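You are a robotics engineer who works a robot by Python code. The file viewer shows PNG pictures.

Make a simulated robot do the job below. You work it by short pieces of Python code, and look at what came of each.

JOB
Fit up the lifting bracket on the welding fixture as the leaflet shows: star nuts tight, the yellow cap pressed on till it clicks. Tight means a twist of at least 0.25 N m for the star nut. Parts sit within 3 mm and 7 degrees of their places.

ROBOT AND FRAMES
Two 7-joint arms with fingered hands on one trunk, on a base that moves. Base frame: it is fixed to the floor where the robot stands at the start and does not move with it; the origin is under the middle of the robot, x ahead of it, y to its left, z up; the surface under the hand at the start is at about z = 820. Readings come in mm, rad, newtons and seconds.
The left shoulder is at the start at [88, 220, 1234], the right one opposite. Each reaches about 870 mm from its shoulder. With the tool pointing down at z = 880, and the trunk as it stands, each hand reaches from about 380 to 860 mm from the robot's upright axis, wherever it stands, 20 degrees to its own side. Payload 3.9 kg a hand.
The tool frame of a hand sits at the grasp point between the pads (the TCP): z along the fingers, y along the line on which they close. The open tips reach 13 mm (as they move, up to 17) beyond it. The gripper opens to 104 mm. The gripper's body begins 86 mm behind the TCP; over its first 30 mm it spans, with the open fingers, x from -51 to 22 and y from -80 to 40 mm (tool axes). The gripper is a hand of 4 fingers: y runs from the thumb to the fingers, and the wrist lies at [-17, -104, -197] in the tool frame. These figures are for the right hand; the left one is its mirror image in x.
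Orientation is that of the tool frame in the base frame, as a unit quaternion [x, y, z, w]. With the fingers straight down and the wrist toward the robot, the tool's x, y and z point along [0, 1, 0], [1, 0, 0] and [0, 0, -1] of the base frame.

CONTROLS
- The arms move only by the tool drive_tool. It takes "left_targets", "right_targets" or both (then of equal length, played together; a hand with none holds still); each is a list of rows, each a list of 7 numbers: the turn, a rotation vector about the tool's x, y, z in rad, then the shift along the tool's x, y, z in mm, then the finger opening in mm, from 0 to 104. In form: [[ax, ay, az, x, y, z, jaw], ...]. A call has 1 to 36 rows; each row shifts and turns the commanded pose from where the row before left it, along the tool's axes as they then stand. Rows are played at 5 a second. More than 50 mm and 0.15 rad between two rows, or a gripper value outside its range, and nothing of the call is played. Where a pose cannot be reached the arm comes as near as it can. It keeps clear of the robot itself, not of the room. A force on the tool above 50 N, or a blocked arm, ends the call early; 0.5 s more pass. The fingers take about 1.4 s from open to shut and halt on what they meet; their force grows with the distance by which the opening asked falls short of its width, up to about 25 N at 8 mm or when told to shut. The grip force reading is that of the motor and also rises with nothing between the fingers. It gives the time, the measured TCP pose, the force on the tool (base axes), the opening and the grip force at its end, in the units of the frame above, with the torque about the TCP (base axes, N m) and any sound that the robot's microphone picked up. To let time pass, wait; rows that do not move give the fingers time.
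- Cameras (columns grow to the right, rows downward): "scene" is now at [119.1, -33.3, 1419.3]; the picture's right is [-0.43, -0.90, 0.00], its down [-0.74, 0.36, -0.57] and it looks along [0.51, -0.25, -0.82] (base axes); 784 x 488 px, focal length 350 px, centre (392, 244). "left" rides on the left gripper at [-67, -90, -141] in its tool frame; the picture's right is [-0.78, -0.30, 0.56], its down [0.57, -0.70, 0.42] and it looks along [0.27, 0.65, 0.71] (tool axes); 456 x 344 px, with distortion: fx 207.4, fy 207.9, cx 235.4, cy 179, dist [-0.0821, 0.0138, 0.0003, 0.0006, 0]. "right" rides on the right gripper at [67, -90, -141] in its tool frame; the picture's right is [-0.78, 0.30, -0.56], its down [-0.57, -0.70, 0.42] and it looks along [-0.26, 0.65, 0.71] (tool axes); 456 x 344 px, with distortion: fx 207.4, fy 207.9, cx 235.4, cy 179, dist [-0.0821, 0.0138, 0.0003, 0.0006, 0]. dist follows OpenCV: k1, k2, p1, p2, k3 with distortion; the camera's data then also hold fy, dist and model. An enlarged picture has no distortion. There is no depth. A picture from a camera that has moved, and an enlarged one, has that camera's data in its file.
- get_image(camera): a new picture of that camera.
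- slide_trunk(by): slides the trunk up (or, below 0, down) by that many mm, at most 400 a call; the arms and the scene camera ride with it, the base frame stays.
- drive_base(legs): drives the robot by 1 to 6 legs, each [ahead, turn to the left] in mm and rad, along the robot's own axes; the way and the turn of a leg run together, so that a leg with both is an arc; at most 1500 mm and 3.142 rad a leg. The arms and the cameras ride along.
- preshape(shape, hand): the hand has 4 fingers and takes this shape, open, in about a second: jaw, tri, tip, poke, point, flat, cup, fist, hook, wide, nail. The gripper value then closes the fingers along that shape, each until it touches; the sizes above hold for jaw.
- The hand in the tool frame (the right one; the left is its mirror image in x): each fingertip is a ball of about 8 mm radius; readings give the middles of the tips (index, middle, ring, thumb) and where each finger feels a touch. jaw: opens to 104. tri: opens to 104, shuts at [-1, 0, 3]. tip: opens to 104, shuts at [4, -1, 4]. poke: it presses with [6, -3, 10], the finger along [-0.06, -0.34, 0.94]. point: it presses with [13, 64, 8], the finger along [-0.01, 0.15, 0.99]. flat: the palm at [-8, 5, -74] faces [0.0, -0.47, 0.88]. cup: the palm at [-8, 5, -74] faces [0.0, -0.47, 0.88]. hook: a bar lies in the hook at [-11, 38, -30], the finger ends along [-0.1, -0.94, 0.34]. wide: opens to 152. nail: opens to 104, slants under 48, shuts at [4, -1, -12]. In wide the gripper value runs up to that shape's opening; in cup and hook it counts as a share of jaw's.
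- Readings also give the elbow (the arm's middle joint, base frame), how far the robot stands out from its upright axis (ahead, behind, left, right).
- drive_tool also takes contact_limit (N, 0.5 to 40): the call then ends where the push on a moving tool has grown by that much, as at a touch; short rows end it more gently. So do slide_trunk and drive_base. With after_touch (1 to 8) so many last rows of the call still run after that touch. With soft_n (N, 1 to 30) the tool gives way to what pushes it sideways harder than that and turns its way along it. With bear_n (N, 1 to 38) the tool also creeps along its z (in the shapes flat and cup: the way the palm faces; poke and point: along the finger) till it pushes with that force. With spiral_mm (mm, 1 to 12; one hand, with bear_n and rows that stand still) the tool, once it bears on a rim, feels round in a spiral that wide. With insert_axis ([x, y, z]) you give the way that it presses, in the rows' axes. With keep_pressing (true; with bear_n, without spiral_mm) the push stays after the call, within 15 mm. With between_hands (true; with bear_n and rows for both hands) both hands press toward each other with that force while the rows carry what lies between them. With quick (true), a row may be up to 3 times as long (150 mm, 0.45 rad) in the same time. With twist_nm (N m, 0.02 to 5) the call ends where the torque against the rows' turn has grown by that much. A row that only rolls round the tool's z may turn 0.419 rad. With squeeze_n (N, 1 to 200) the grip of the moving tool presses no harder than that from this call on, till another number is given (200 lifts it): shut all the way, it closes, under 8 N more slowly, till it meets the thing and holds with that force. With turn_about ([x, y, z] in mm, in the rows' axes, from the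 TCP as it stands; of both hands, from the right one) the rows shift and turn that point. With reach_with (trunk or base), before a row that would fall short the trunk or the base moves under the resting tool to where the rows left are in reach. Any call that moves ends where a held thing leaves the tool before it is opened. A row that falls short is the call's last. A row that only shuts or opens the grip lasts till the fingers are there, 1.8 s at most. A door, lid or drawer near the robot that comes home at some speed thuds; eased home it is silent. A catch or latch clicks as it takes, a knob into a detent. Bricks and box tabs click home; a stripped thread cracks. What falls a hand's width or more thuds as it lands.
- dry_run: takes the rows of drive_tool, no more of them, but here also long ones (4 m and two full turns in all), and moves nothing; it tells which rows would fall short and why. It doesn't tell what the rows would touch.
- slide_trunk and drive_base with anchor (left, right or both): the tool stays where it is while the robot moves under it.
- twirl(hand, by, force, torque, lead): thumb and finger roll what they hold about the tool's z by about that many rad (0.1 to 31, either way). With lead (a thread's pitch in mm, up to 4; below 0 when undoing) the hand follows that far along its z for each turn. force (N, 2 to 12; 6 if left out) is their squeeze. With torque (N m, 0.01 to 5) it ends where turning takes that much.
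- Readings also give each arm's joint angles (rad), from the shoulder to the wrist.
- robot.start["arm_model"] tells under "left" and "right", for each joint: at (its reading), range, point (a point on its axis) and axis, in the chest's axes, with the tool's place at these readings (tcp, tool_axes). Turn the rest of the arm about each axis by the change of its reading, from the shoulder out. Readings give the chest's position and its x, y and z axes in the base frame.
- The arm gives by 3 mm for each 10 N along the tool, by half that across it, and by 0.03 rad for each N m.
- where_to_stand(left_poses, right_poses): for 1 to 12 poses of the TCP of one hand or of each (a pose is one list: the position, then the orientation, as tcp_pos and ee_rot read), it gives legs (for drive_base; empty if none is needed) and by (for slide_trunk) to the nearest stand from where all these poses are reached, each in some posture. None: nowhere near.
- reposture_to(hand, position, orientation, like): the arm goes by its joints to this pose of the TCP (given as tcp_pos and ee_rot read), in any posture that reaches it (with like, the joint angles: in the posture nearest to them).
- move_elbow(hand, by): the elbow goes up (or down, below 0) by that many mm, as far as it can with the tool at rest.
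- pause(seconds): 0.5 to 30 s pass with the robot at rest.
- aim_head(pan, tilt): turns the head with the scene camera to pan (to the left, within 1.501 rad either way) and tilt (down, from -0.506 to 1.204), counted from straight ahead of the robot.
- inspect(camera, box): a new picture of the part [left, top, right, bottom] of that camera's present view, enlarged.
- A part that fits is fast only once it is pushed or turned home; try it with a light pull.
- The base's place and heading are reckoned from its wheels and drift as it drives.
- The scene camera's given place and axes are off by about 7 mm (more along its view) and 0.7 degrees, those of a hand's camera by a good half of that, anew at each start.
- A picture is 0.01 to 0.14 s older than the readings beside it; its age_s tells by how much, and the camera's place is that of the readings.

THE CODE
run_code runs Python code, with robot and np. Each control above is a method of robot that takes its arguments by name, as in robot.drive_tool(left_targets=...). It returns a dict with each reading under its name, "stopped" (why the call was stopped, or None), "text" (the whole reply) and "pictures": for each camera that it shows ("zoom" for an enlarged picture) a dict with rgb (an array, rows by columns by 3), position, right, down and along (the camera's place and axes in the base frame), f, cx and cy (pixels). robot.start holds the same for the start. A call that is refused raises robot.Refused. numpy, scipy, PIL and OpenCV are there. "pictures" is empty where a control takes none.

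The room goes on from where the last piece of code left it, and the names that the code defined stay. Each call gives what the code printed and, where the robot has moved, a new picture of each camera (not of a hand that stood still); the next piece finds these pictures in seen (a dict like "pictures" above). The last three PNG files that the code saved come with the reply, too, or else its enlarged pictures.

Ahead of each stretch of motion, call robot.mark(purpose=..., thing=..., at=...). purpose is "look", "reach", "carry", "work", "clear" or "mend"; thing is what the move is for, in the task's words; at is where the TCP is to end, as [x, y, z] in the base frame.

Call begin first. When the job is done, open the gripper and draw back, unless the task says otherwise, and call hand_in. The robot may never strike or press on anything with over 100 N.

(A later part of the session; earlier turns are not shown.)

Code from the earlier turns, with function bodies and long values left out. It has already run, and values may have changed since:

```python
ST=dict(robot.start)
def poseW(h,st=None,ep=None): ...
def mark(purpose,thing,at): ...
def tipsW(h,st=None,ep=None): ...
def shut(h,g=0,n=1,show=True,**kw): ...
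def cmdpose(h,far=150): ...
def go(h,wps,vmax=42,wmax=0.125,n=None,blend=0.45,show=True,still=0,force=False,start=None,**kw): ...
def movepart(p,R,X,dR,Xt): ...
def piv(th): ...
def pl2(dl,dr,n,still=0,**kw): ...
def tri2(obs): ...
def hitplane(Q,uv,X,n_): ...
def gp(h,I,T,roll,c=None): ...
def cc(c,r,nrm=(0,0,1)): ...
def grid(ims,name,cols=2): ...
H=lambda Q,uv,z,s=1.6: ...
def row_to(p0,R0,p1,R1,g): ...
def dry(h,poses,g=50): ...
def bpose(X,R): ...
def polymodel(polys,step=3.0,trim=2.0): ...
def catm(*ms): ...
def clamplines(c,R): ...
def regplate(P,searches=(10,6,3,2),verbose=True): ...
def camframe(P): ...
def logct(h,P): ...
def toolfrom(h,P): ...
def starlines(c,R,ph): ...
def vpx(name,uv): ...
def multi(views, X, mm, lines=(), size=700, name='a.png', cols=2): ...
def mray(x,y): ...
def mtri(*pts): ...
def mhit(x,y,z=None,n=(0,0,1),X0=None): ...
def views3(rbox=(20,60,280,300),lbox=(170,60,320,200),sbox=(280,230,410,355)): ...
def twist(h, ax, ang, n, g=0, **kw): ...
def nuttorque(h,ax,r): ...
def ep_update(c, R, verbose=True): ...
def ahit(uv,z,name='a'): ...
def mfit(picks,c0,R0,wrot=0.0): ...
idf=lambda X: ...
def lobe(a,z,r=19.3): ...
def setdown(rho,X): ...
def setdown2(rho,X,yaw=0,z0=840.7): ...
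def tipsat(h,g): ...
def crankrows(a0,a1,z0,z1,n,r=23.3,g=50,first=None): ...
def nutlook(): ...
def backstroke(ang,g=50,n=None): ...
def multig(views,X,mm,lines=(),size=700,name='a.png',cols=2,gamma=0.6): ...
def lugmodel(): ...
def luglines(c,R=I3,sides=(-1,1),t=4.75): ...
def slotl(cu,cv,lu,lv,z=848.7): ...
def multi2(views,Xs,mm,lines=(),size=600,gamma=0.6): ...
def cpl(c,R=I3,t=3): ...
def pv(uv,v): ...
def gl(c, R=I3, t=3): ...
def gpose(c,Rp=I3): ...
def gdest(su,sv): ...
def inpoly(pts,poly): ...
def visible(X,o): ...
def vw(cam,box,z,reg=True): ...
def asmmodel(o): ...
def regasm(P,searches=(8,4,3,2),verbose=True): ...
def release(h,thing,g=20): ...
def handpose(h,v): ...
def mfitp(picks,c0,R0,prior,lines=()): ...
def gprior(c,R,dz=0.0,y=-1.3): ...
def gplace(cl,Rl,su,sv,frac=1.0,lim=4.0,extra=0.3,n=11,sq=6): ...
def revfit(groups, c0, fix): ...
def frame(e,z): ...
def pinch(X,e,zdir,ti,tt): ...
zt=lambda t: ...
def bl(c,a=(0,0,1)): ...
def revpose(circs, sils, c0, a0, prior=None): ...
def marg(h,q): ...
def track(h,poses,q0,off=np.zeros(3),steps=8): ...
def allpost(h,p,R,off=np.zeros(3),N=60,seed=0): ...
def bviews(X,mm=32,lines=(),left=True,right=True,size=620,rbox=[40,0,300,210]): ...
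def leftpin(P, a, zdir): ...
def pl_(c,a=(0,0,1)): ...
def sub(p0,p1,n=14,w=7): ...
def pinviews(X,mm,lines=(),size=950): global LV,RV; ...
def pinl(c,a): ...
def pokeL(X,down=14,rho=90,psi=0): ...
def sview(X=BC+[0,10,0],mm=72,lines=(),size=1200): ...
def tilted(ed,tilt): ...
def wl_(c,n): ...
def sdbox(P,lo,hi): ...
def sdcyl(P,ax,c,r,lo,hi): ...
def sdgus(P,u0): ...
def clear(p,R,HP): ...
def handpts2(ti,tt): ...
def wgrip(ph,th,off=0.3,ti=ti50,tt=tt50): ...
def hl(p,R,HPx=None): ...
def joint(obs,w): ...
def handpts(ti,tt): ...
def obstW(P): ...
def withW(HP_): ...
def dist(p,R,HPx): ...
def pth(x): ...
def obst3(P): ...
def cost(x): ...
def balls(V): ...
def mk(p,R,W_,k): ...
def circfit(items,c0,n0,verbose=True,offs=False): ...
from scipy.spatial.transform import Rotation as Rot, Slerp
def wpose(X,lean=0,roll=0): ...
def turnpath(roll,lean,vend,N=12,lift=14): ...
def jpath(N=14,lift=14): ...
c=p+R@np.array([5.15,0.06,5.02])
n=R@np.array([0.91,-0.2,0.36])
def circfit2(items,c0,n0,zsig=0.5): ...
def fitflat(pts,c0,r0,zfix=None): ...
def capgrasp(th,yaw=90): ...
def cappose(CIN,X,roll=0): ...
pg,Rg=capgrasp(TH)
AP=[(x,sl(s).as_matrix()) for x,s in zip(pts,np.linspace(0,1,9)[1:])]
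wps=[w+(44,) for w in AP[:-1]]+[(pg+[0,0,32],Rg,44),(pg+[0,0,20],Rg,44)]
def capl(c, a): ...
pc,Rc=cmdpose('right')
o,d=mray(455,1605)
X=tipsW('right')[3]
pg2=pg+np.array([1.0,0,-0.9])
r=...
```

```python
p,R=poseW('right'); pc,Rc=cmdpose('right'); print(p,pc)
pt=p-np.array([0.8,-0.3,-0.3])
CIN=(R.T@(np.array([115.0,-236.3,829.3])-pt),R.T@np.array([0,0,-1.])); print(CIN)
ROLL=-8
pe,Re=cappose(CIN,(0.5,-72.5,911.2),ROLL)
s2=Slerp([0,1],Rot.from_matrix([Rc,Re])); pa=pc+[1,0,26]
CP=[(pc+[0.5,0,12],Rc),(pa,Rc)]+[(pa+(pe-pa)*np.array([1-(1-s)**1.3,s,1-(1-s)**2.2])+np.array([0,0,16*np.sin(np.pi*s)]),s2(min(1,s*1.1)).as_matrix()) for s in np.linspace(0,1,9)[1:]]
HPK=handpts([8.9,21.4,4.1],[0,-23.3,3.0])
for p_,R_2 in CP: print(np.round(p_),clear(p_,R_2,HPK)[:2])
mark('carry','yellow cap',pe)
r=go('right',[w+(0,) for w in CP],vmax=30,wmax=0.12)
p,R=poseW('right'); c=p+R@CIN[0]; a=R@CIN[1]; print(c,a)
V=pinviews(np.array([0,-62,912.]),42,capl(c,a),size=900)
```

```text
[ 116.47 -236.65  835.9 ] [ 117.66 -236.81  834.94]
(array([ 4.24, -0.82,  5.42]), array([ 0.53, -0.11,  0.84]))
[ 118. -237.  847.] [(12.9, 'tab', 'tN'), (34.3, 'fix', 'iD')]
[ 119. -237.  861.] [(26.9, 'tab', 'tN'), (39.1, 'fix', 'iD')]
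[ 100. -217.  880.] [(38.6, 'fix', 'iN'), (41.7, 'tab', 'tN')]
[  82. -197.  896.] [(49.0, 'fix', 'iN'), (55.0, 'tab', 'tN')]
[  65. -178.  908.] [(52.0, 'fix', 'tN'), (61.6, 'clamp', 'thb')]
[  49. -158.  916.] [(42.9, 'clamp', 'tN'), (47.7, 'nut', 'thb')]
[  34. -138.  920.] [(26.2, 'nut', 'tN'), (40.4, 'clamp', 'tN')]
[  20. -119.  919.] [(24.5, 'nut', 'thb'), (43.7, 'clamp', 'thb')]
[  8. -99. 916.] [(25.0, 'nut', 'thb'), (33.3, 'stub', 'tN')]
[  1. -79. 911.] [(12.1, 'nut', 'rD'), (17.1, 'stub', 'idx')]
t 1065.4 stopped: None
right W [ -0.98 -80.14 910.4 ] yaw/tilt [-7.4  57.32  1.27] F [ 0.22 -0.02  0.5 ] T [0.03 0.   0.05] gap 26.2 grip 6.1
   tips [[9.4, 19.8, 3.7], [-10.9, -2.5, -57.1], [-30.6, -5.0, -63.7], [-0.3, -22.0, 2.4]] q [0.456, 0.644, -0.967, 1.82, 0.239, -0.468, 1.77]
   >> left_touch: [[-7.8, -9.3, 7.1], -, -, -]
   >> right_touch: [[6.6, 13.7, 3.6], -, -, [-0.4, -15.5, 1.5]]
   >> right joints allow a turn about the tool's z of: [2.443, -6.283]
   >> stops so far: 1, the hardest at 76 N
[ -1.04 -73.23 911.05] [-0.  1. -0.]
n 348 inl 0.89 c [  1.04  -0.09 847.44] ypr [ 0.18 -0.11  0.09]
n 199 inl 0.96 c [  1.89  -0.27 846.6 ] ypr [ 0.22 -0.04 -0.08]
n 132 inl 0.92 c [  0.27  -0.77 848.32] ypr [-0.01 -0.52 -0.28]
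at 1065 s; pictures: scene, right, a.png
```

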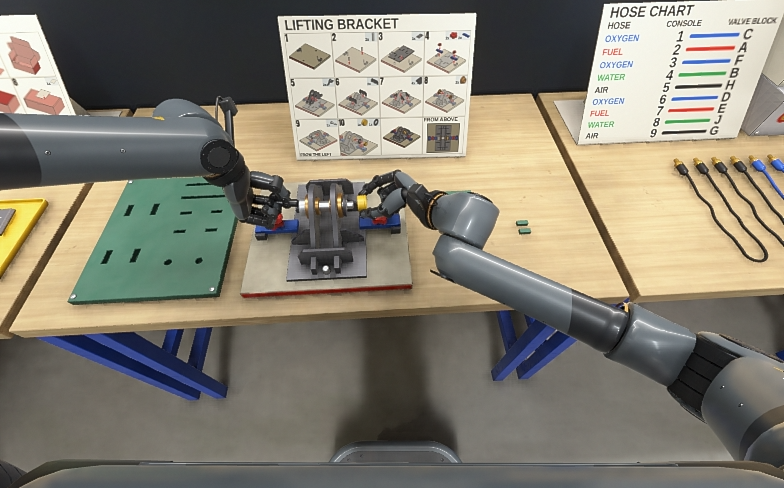

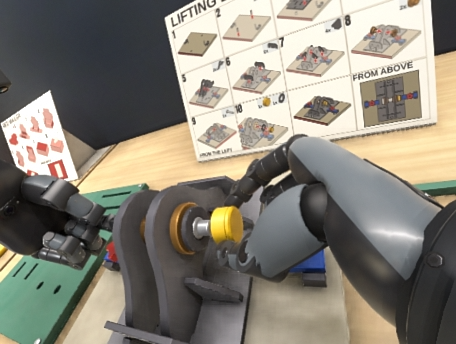

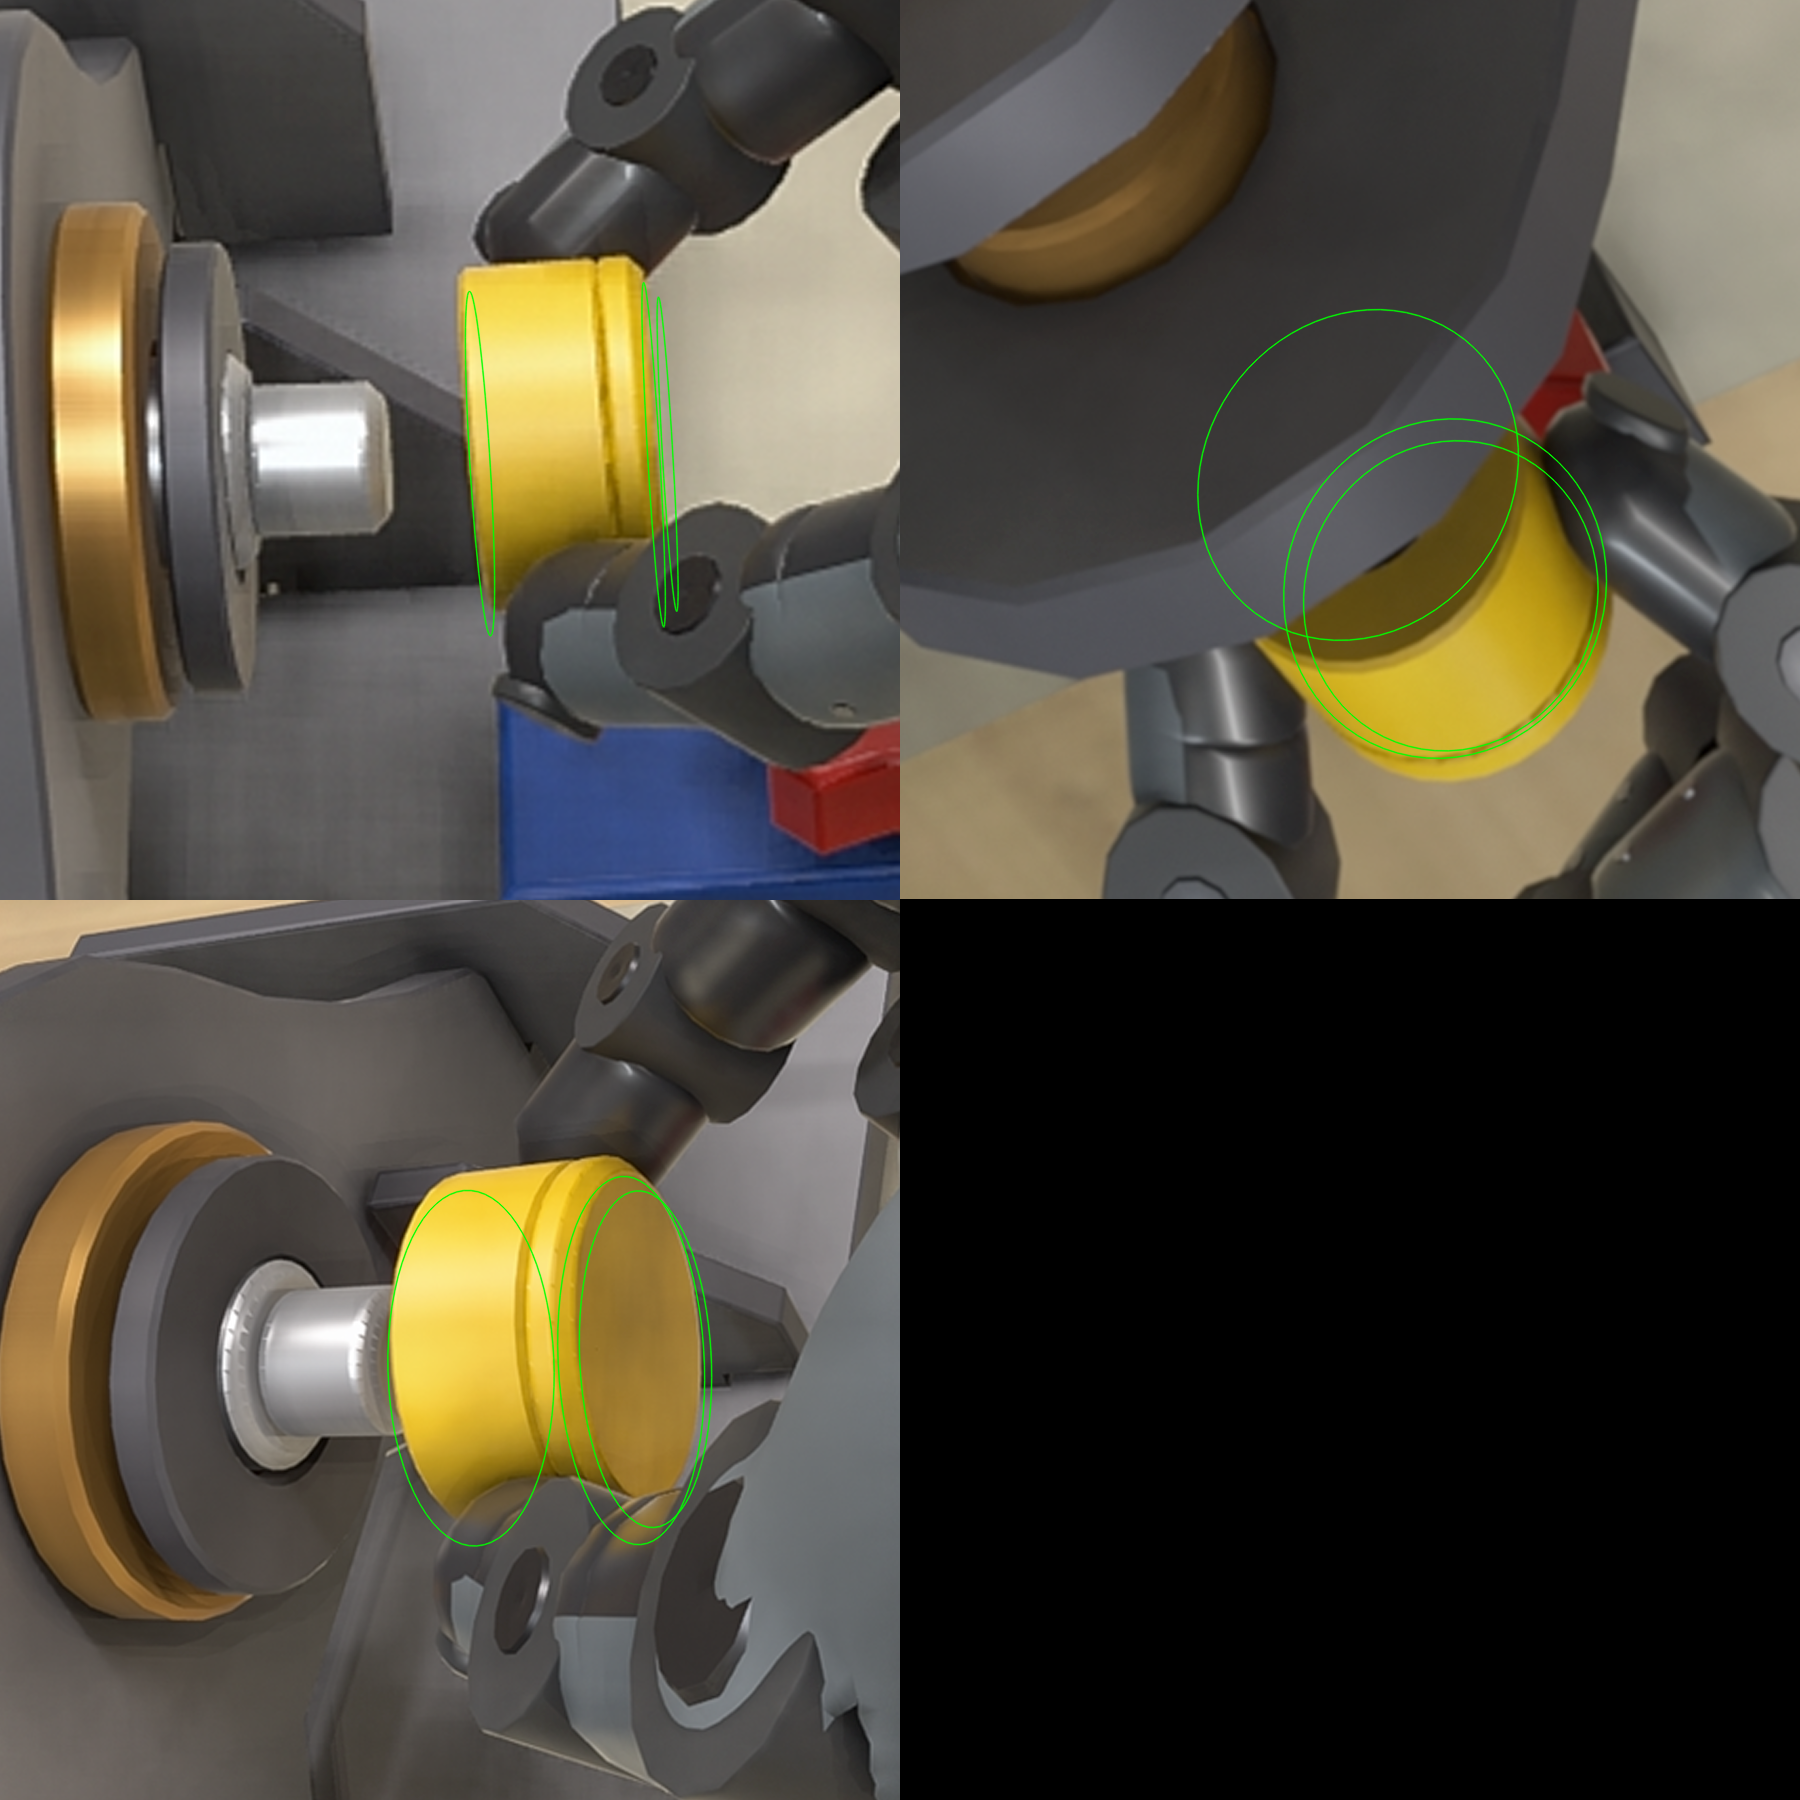

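```python
CELL=900
S_=[(16,8,[(467,267)]),(15.2,9,[(458,300),(463,420),(478,560),(488,605)]),(16,-7.7,[(628,257)]),(14.6,-9,[(645,275),(655,400),(663,510)])]
L_=[(16,8,[(1270,655),(1340,672),(1420,655),(1490,590),(1528,500)]),(16,-7.7,[(1360,755),(1440,781),(1520,762),(1585,700),(1612,620)])]
R_=[(14.6,-9,[(577,1330),(590,1220),(620,1175),(680,1225),(700,1330),(695,1440),(600,1460)]),(16,8.2,[(440,1180),(405,1240),(391,1350),(405,1450),(445,1515)]),(16,-7.7,[(556,1330),(570,1210),(605,1158)])]
ck,ak=circfit(S_+L_+R_,c,a); circfit(L_+R_,c,a); circfit(S_+R_,c,a)
def axoff(pts,X):
    for q in pts:
        o,d=mray(*q); m=np.cross(d,[0,1.,0]); m/=np.linalg.norm(m); print(q,'%.2f'%((o-X)@m),m)
print('stub'); axoff([(360,381),(368,534),(340,1289),(340,1436)],np.array([0.1,0,912.2]))
print('cap'); axoff([(470,267),(628,257),(490,607),(445,1177),(600,1157)],np.array([0.1,0,912.2]))
print(poseW('left')[0],cmdpose('left')[0],ST['left_force'],ST['chest position'])
multig(V,np.array([0,-62,912.]),42,capl(ck,ak)+pinl(np.array([0.1,47,912.2]),np.array([0,-1.,0])),size=900,gamma=0.6)
```

```text
c [ -0.61 -73.05 913.16] n [-0.06  1.    0.02] rms 0.39 max 0.83
c [ -0.9  -73.4  913.08] n [-0.04  1.    0.01] rms 0.27 max 0.58
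c [  0.66 -72.61 911.94] n [-0.03  1.    0.01] rms 0.30 max 0.69
stub
(360, 381) 6.57 [ 0.75 -0.    0.66]
(368, 534) -7.63 [ 0.76 -0.    0.65]
(340, 1289) 6.04 [ 0.81 -0.    0.59]
(340, 1436) -7.63 [ 0.85 -0.    0.52]
cap
(470, 267) 16.60 [ 0.74 -0.    0.67]
(628, 257) 16.84 [ 0.74 -0.    0.67]
(490, 607) -14.95 [ 0.77 -0.    0.64]
(445, 1177) 15.78 [ 0.77 -0.    0.64]
(600, 1157) 16.33 [ 0.77 -0.    0.64]
[ -7.17  55.76 916.8 ] [ -6.62  55.59 916.61] [0.6, 1.0, -0.1] [-87.5, -122.4, 1223.2]
at 1065 s; pictures: scene, a.png
```

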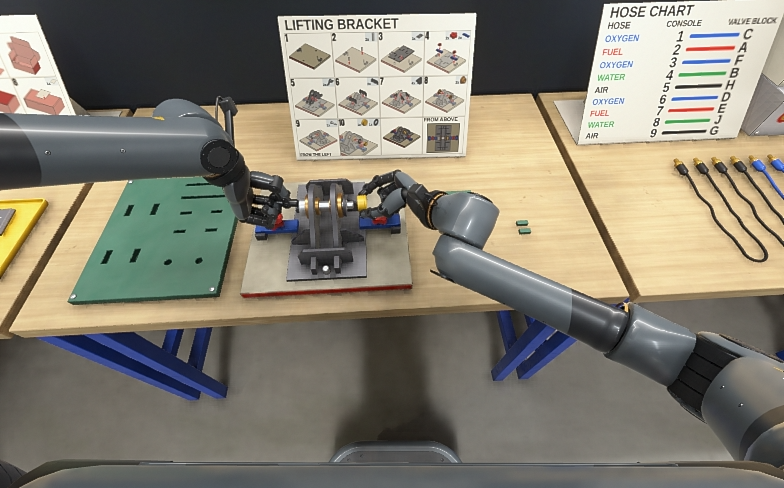

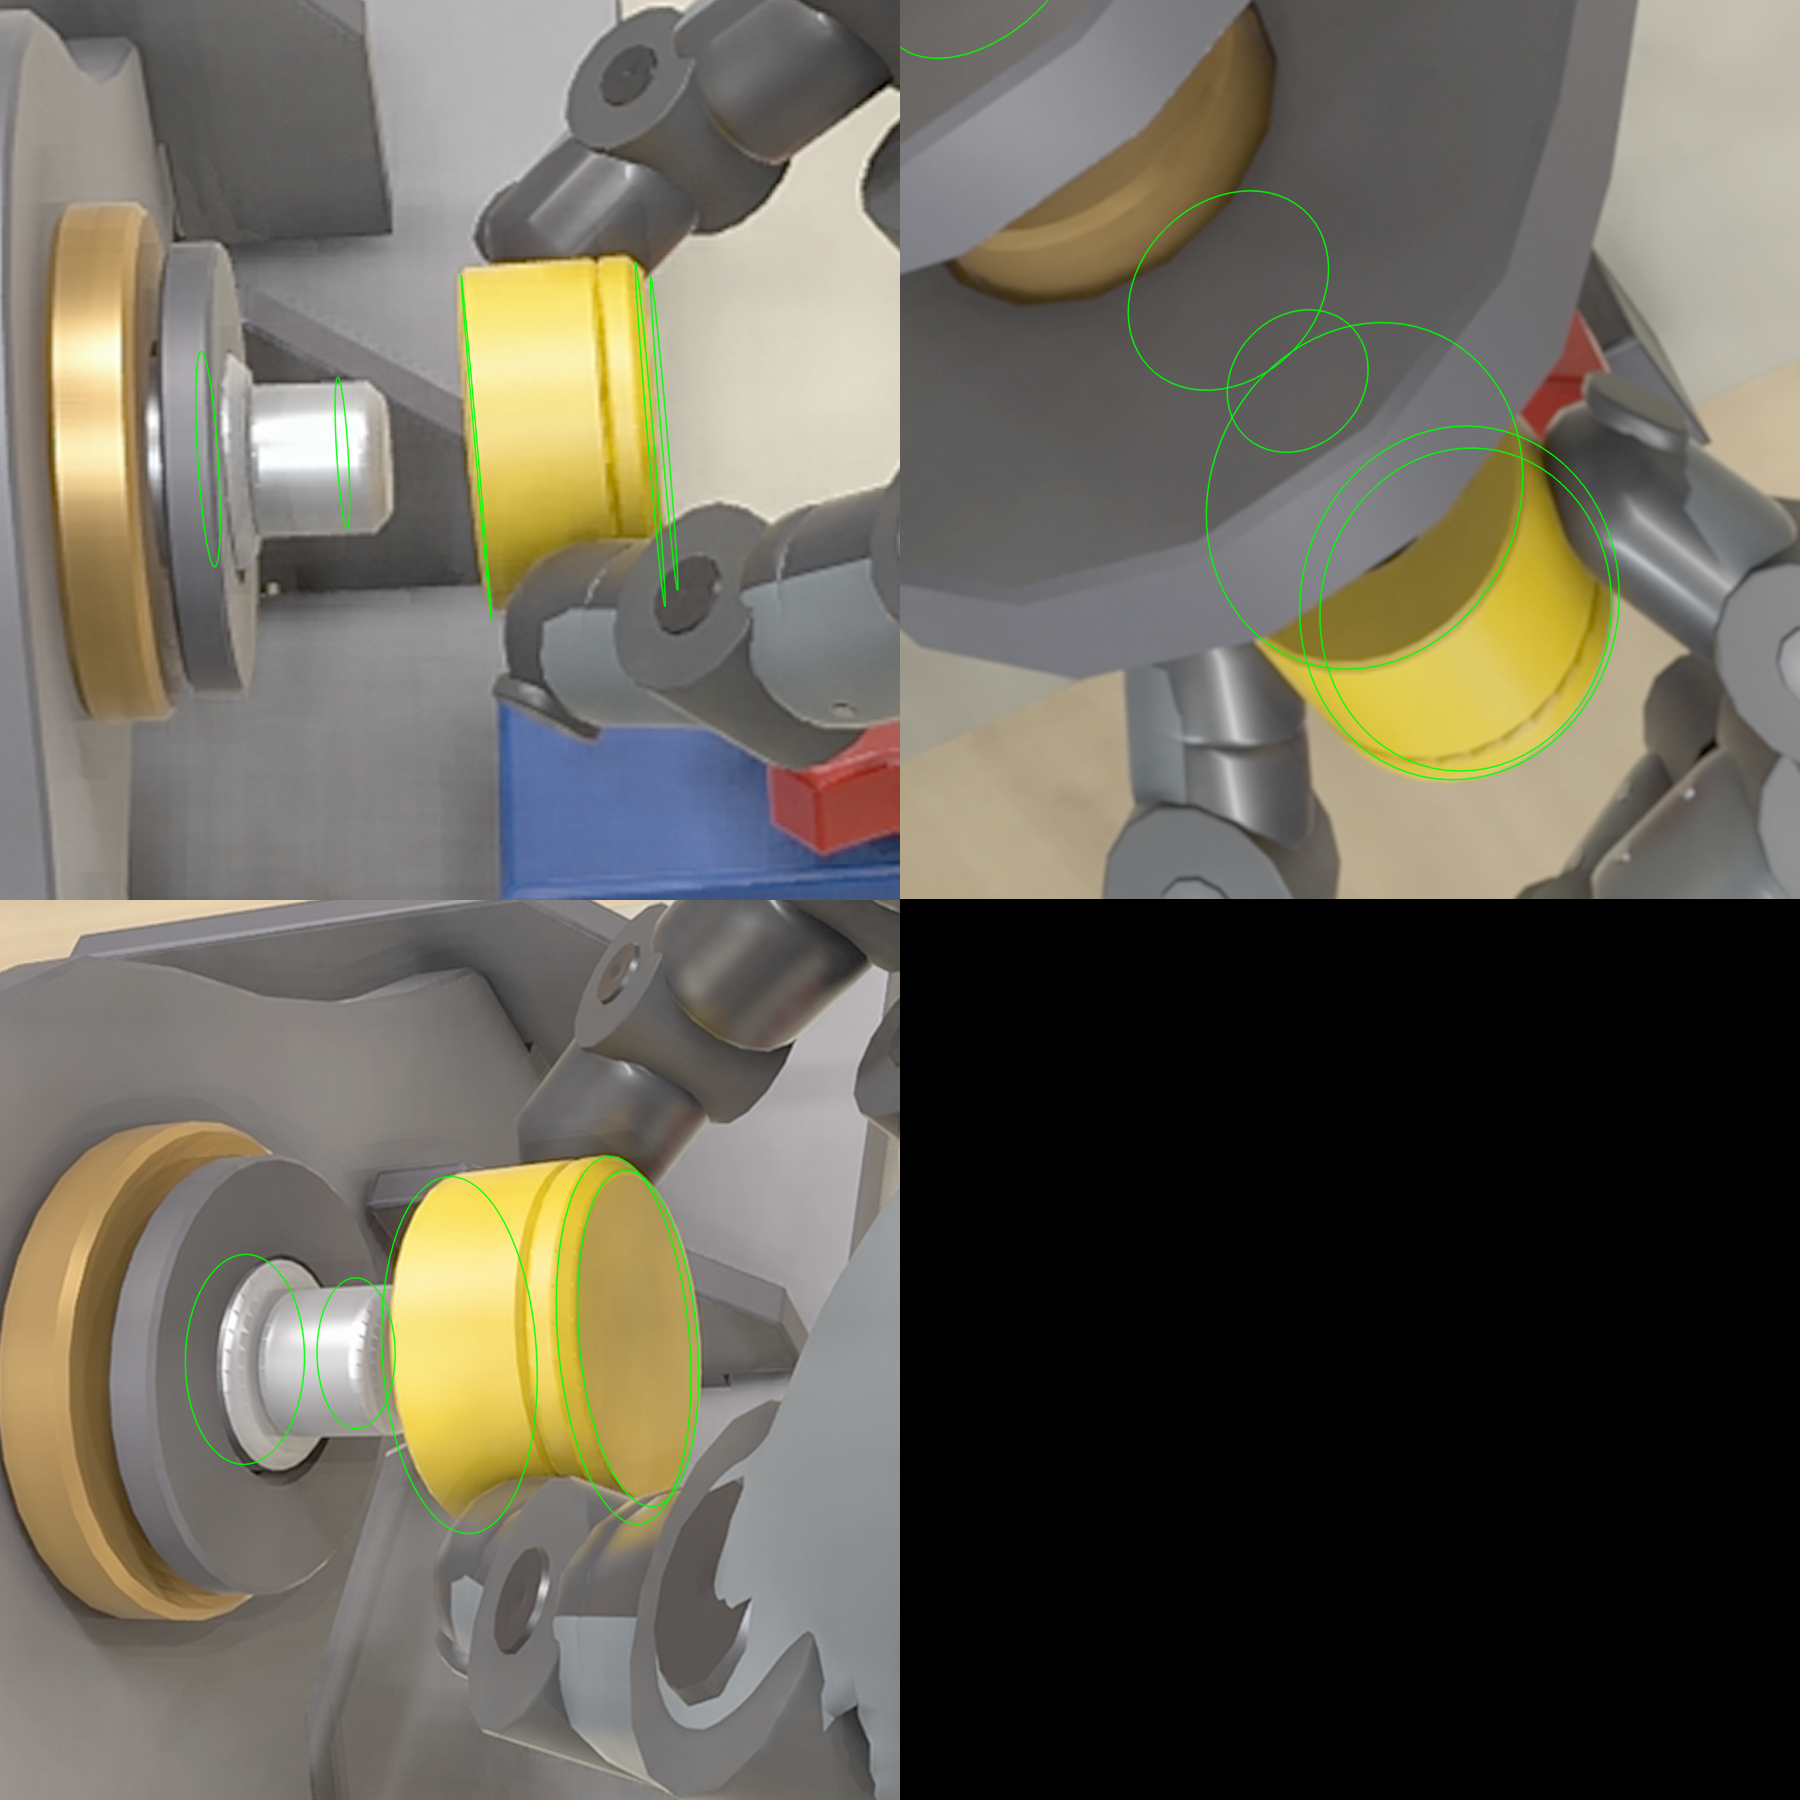

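```python
pc,Rc=cmdpose('right'); p,R=poseW('right')
Xo=ck+9*ak + (pc-p)
dR=Rot.from_rotvec([np.radians(-0.5),0,np.radians(-2.2)]).as_matrix()
p1,R1=movepart(pc,Rc,Xo,dR,Xo+np.array([0.5,3,-1.9]))
print(R1@Rc.T@ak)
PK0,RK0=p1.copy(),R1.copy()   # open face at v=-61
mark('work','yellow cap',p1+[0,16,0])
r=go('right',[(p1,R1,0),(p1+[0,16,0],R1,0)],vmax=2.5,contact_limit=3,still=2)
p,R=poseW('right'); print(p-PK0)
V=pinviews(np.array([0,-52,912.]),42,(),size=900)
```

```text
[-0.02  1.    0.01]
t 1068.2 stopped: None
right W [ -0.62 -60.72 909.4 ] yaw/tilt [-9.89 56.78  1.43] F [-0.05  0.41  0.2 ] T [-0.02 -0.02 -0.01] gap 26.3 grip 6.7
   tips [[9.4, 19.8, 3.7], [-10.9, -2.5, -57.1], [-30.6, -5.0, -63.7], [-0.3, -22.0, 2.4]] q [0.426, 0.55, -0.948, 1.798, 0.143, -0.538, 1.789]
   >> left_mean force: [0.41, 1.29, -0.3]
   >> left_touch: [[-9.3, -9.0, 6.9], -, -, -]
   >> right_mean force: [0.06, -0.06, 0.23]
   >> right_touch: [[7.0, 14.1, 3.8], -, -, [0.0, -16.3, 1.6]]
   >> right joints allow a turn about the tool's z of: [2.443, -6.109]
   >> stops so far: 1, the hardest at 76 N
[-1.2  15.99  1.03]
n 352 inl 0.91 c [  1.27   0.11 847.19] ypr [ 0.22 -0.11  0.1 ]
n 191 inl 0.98 c [  1.65  -0.02 847.39] ypr [0.28 0.   0.18]
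n 110 inl 0.88 c [ -0.72  -1.07 848.6 ] ypr [0.13 0.   0.02]
at 1068 s; pictures: scene, right, a.png
```

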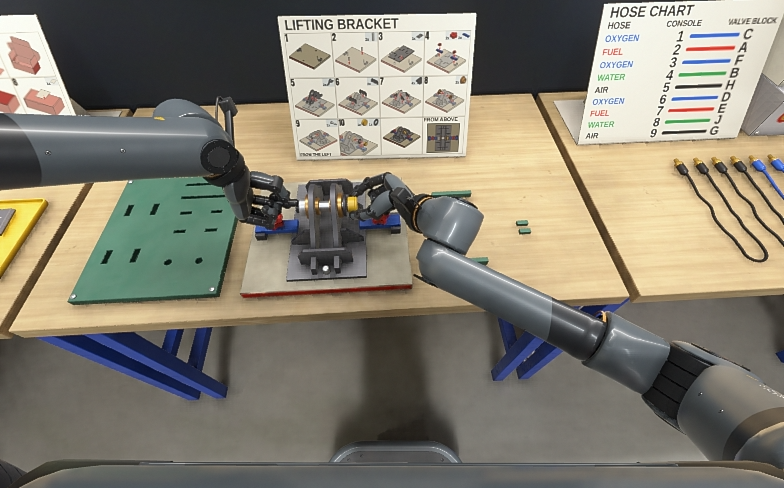

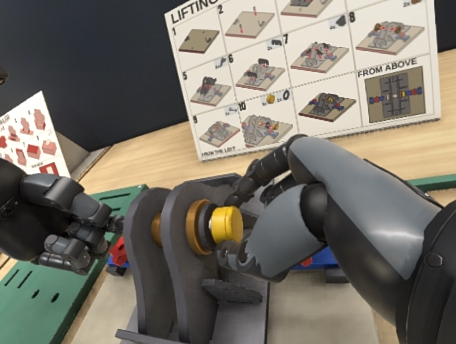

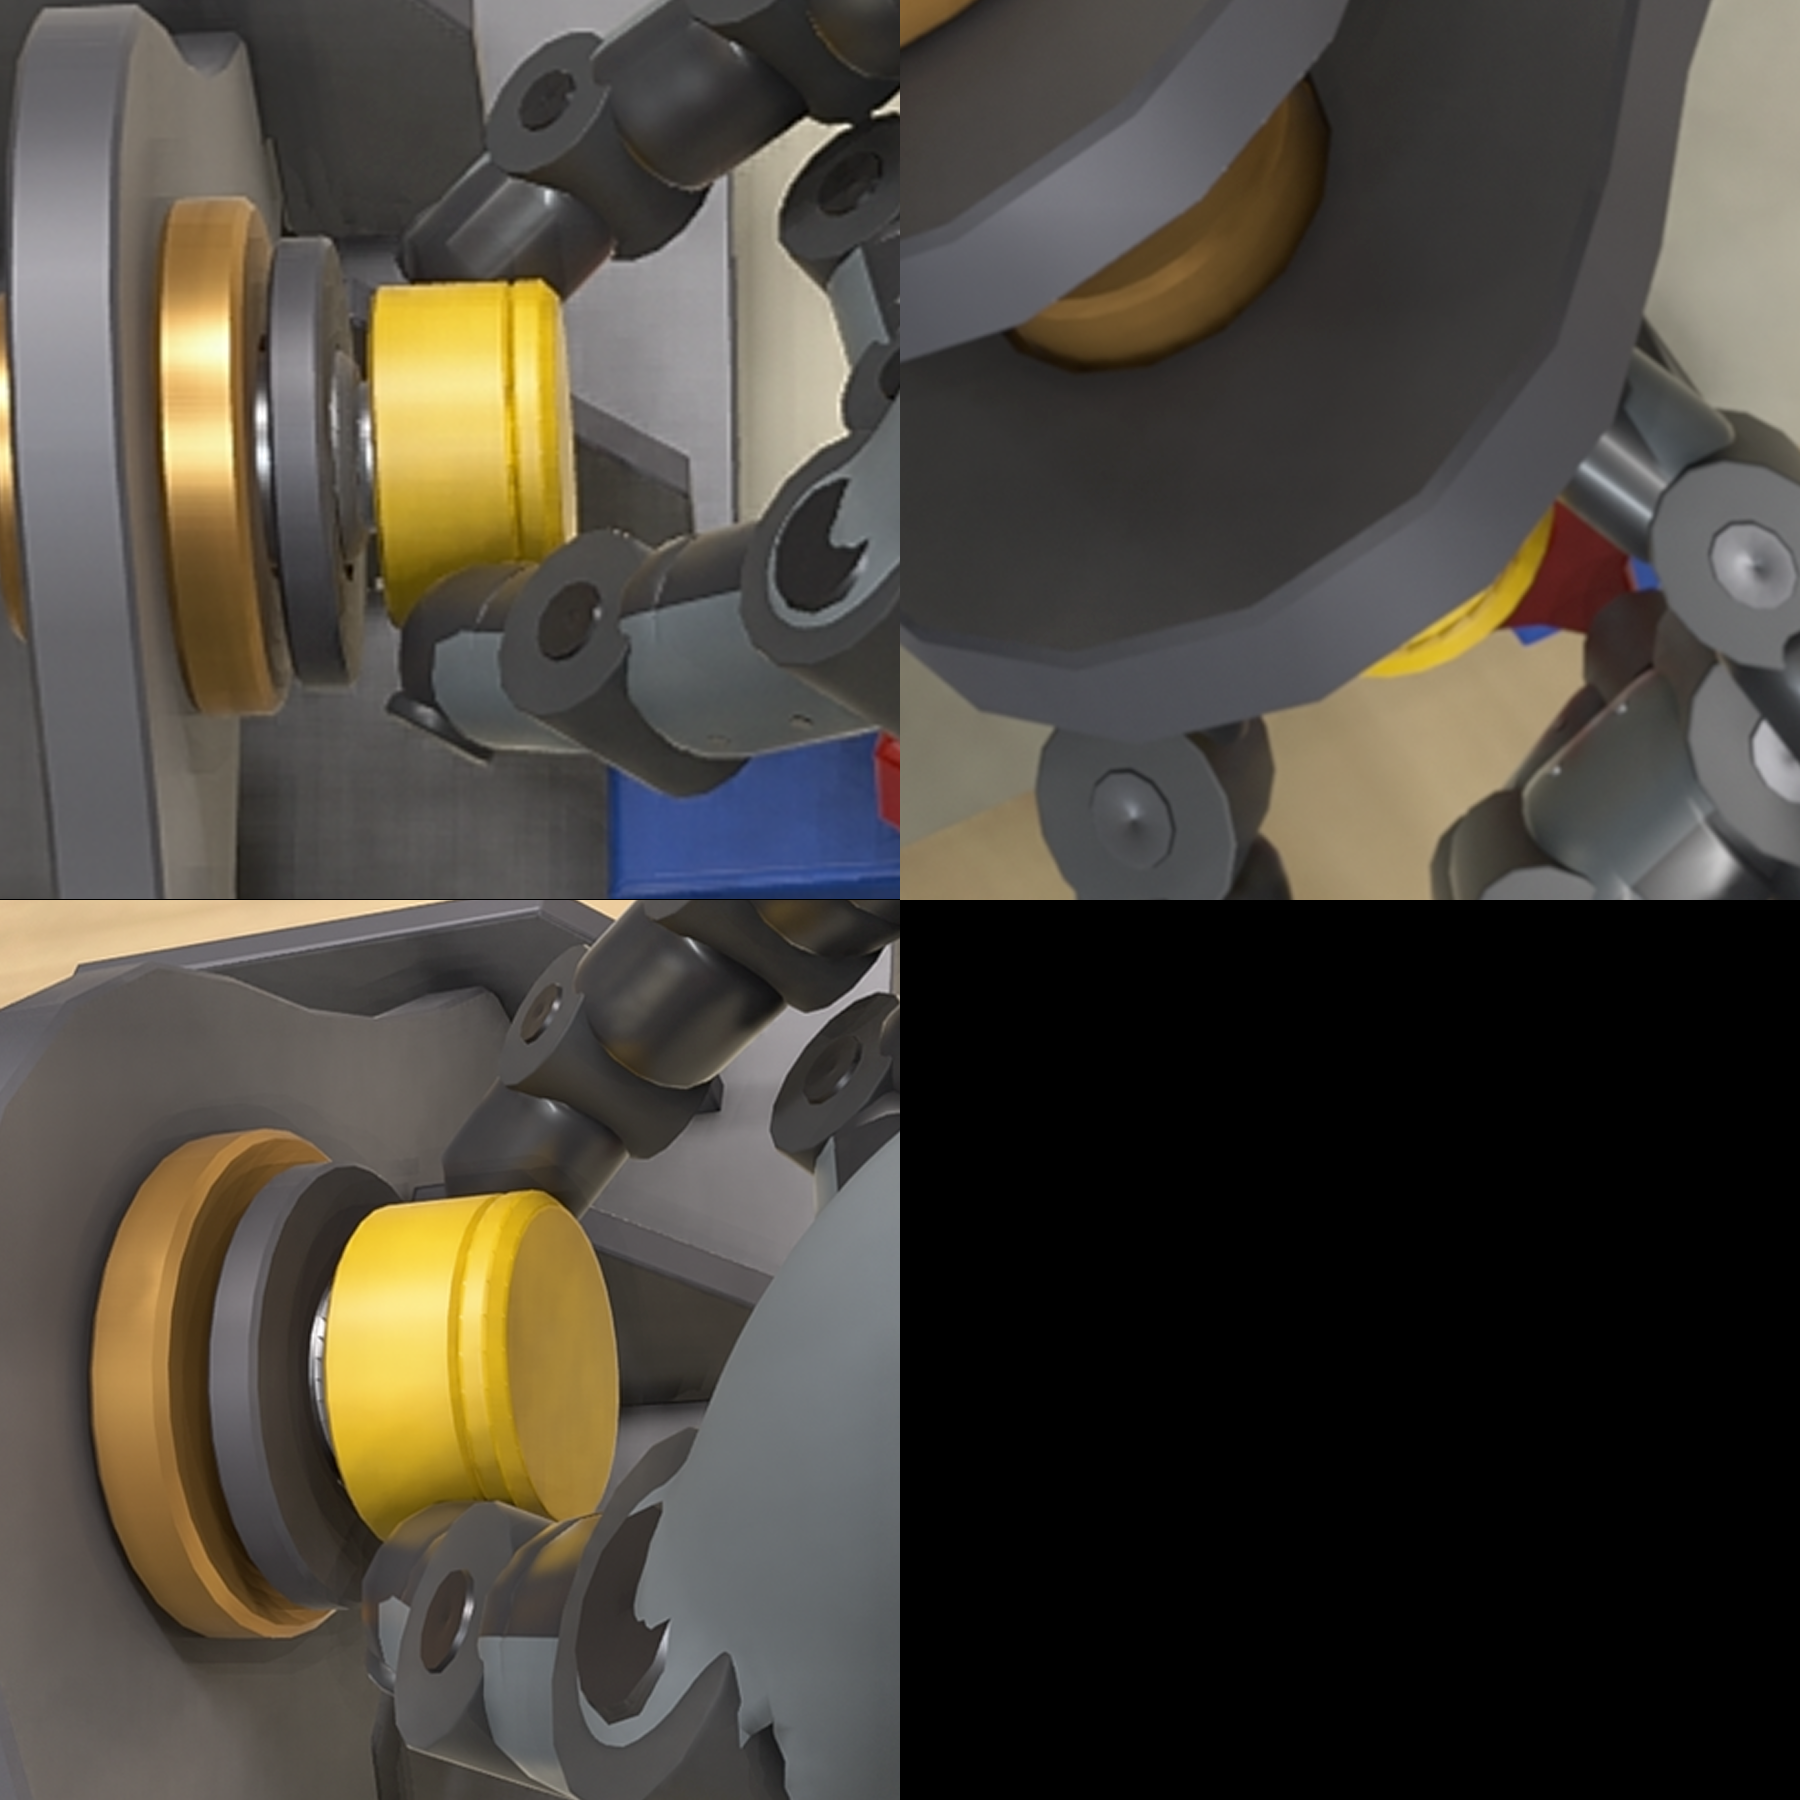

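```python
print(tipsW('left')[0],ST['left_fingertips'])
V=pinviews(np.array([0,48,912.]),42,(),size=900)
```

```text
[ -1.8   52.46 923.44] [[-5.4, -7.6, -1.1], [10.8, -3.0, -45.5], [29.5, -7.3, -54.3], [-5.9, -3.2, -39.9]]
n 354 inl 0.92 c [  1.25   0.1  847.22] ypr [ 0.22 -0.11  0.09]
n 193 inl 0.98 c [  1.67  -0.01 847.44] ypr [0.27 0.05 0.17]
n 111 inl 0.91 c [ -0.73  -1.09 848.57] ypr [ 0.11 -0.02 -0.  ]
at 1068 s; pictures: a.png
```

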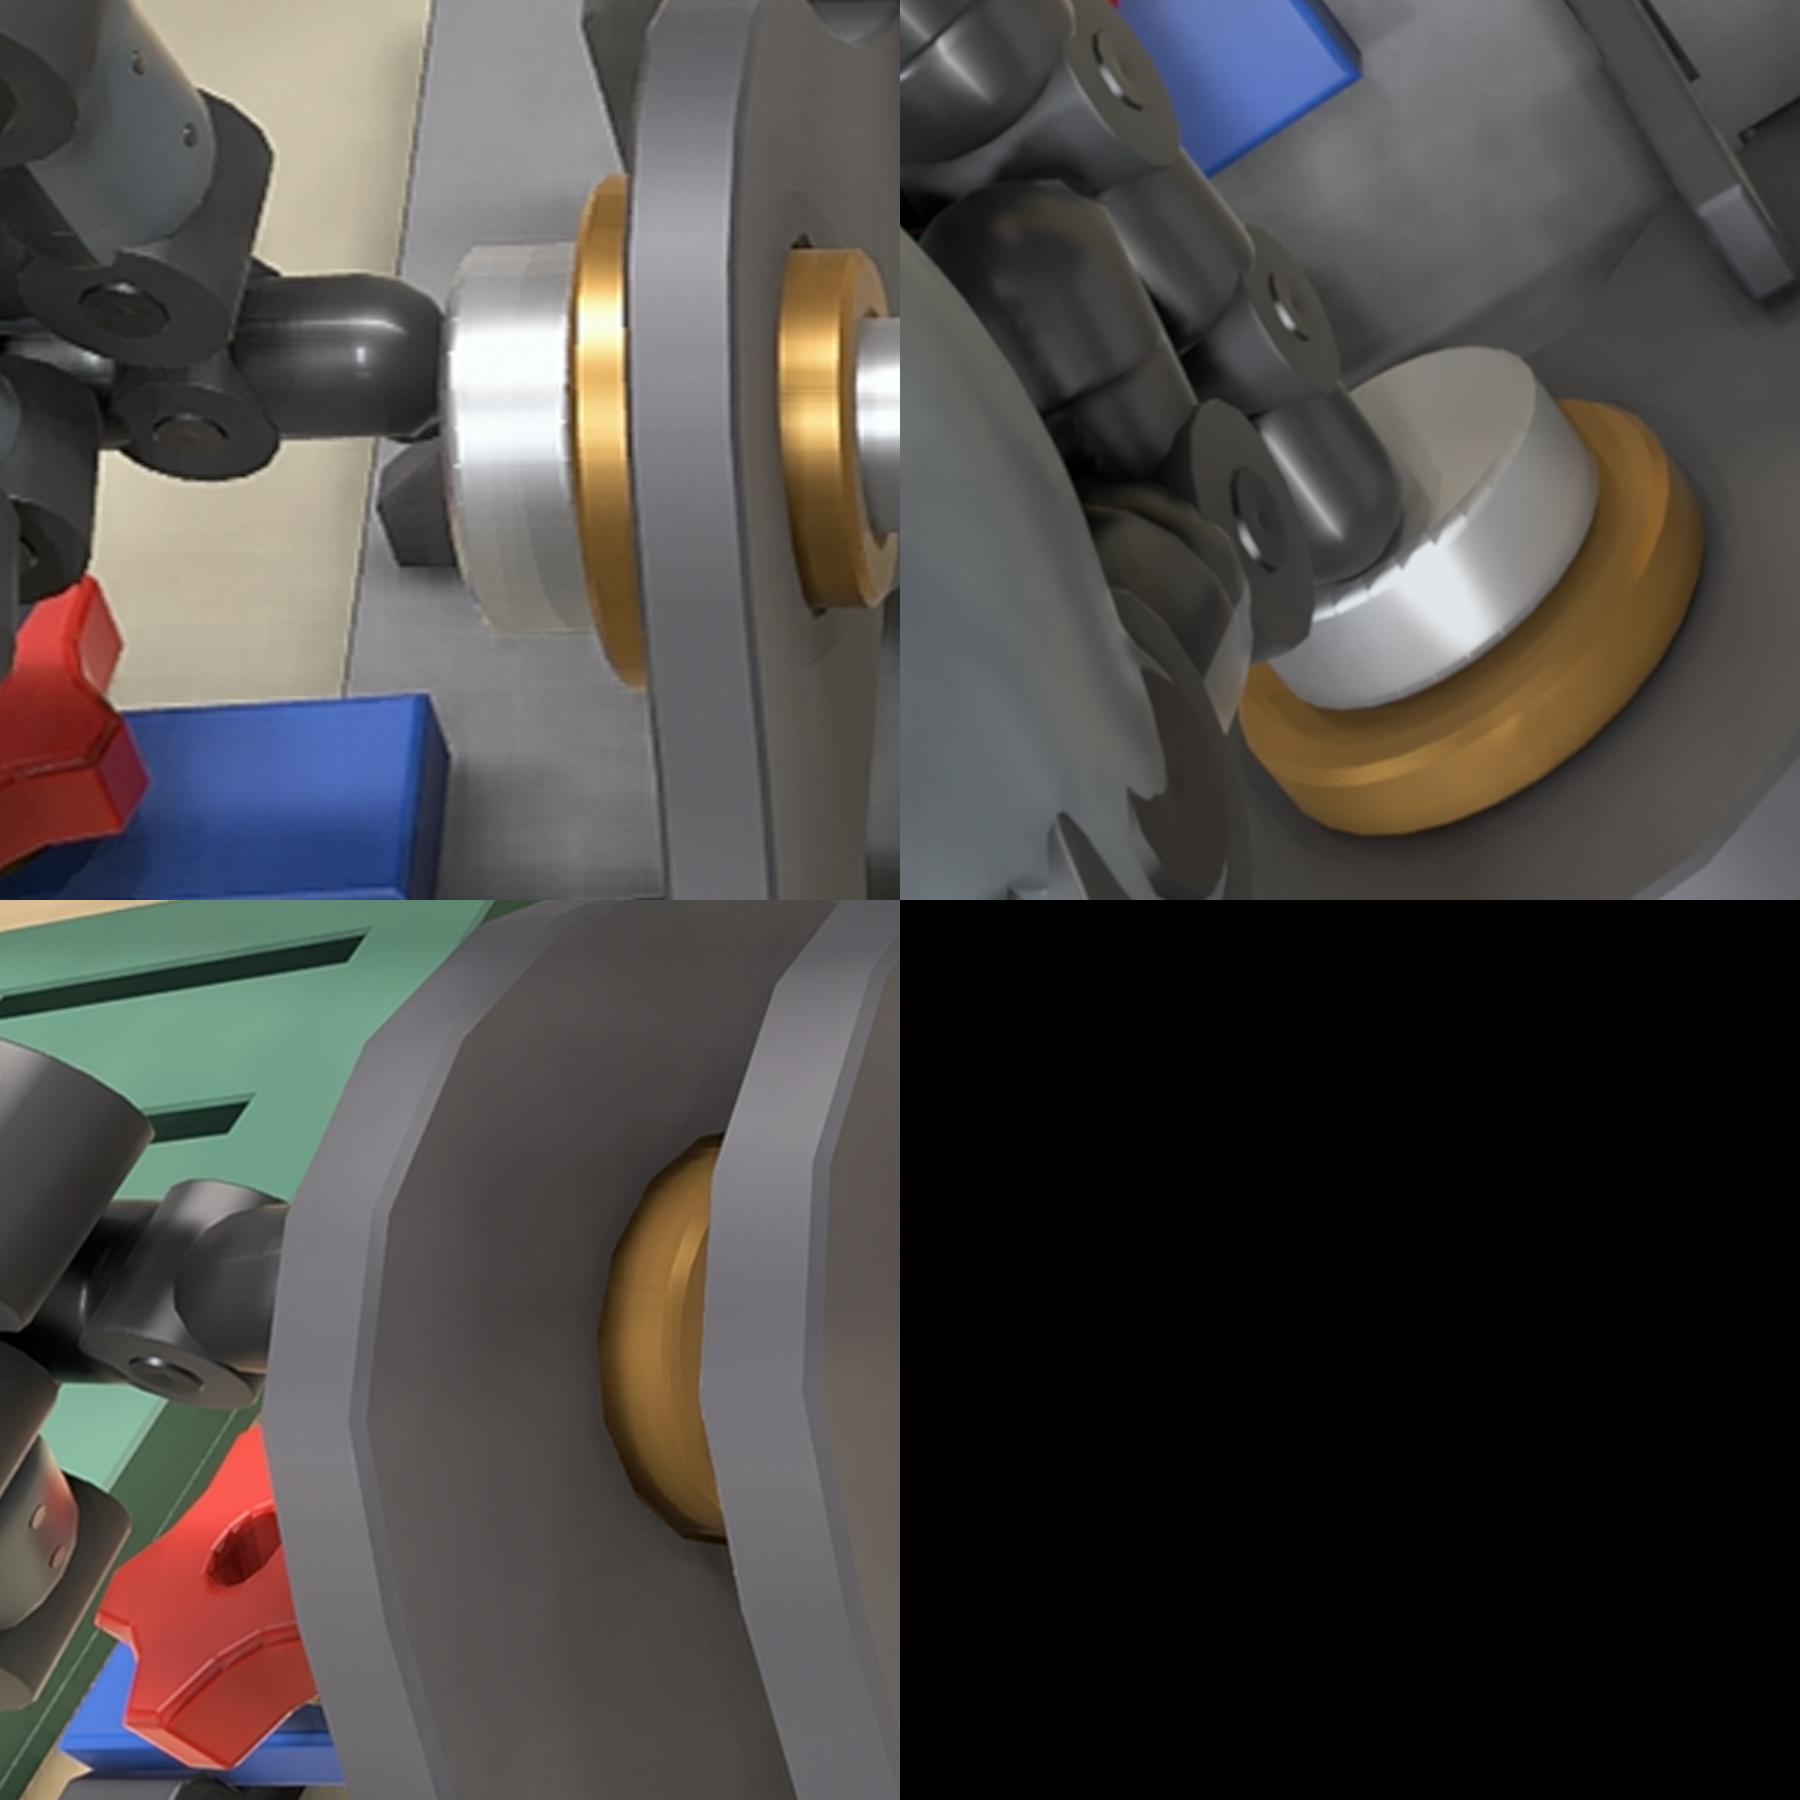

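```python
pc,Rc=cmdpose('right'); plc,Rlc=cmdpose('left'); print(pc-PK0,plc)
mark('work','yellow cap',pc+[0,2,0])
r=go('left',[(plc+[0,4.5,-1.5],Rlc,104)],n=2,still=1)
print(tipsW('left')[0])
```

```text
[ 0.04 15.86  0.2 ] [ -6.6   55.37 916.5 ]
t 1069.1 stopped: None
left W [ -5.88  60.22 915.8 ] yaw/tilt [92.78 -2.21 53.35] F [-1.18  0.3  -0.5 ] T [-0.04  0.02 -0.04] gap 0.0 grip 0.0
   tips [[-7.2, -1.1, 3.6], [10.8, -3.0, -45.5], [29.5, -7.3, -54.3], [-5.9, -3.2, -39.9]] q [1.422, 1.363, -1.735, 1.958, 1.765, -0.846, 2.426]
   >> right_touch: [[7.7, 14.1, 4.3], -, -, [1.1, -16.9, 2.6]]
   >> left joints allow a turn about the tool's z of: [6.283, -1.571]
   >> stops so far: 1, the hardest at 76 N
[  1.52  57.03 914.81]
at 1069 s; pictures: scene, left
```

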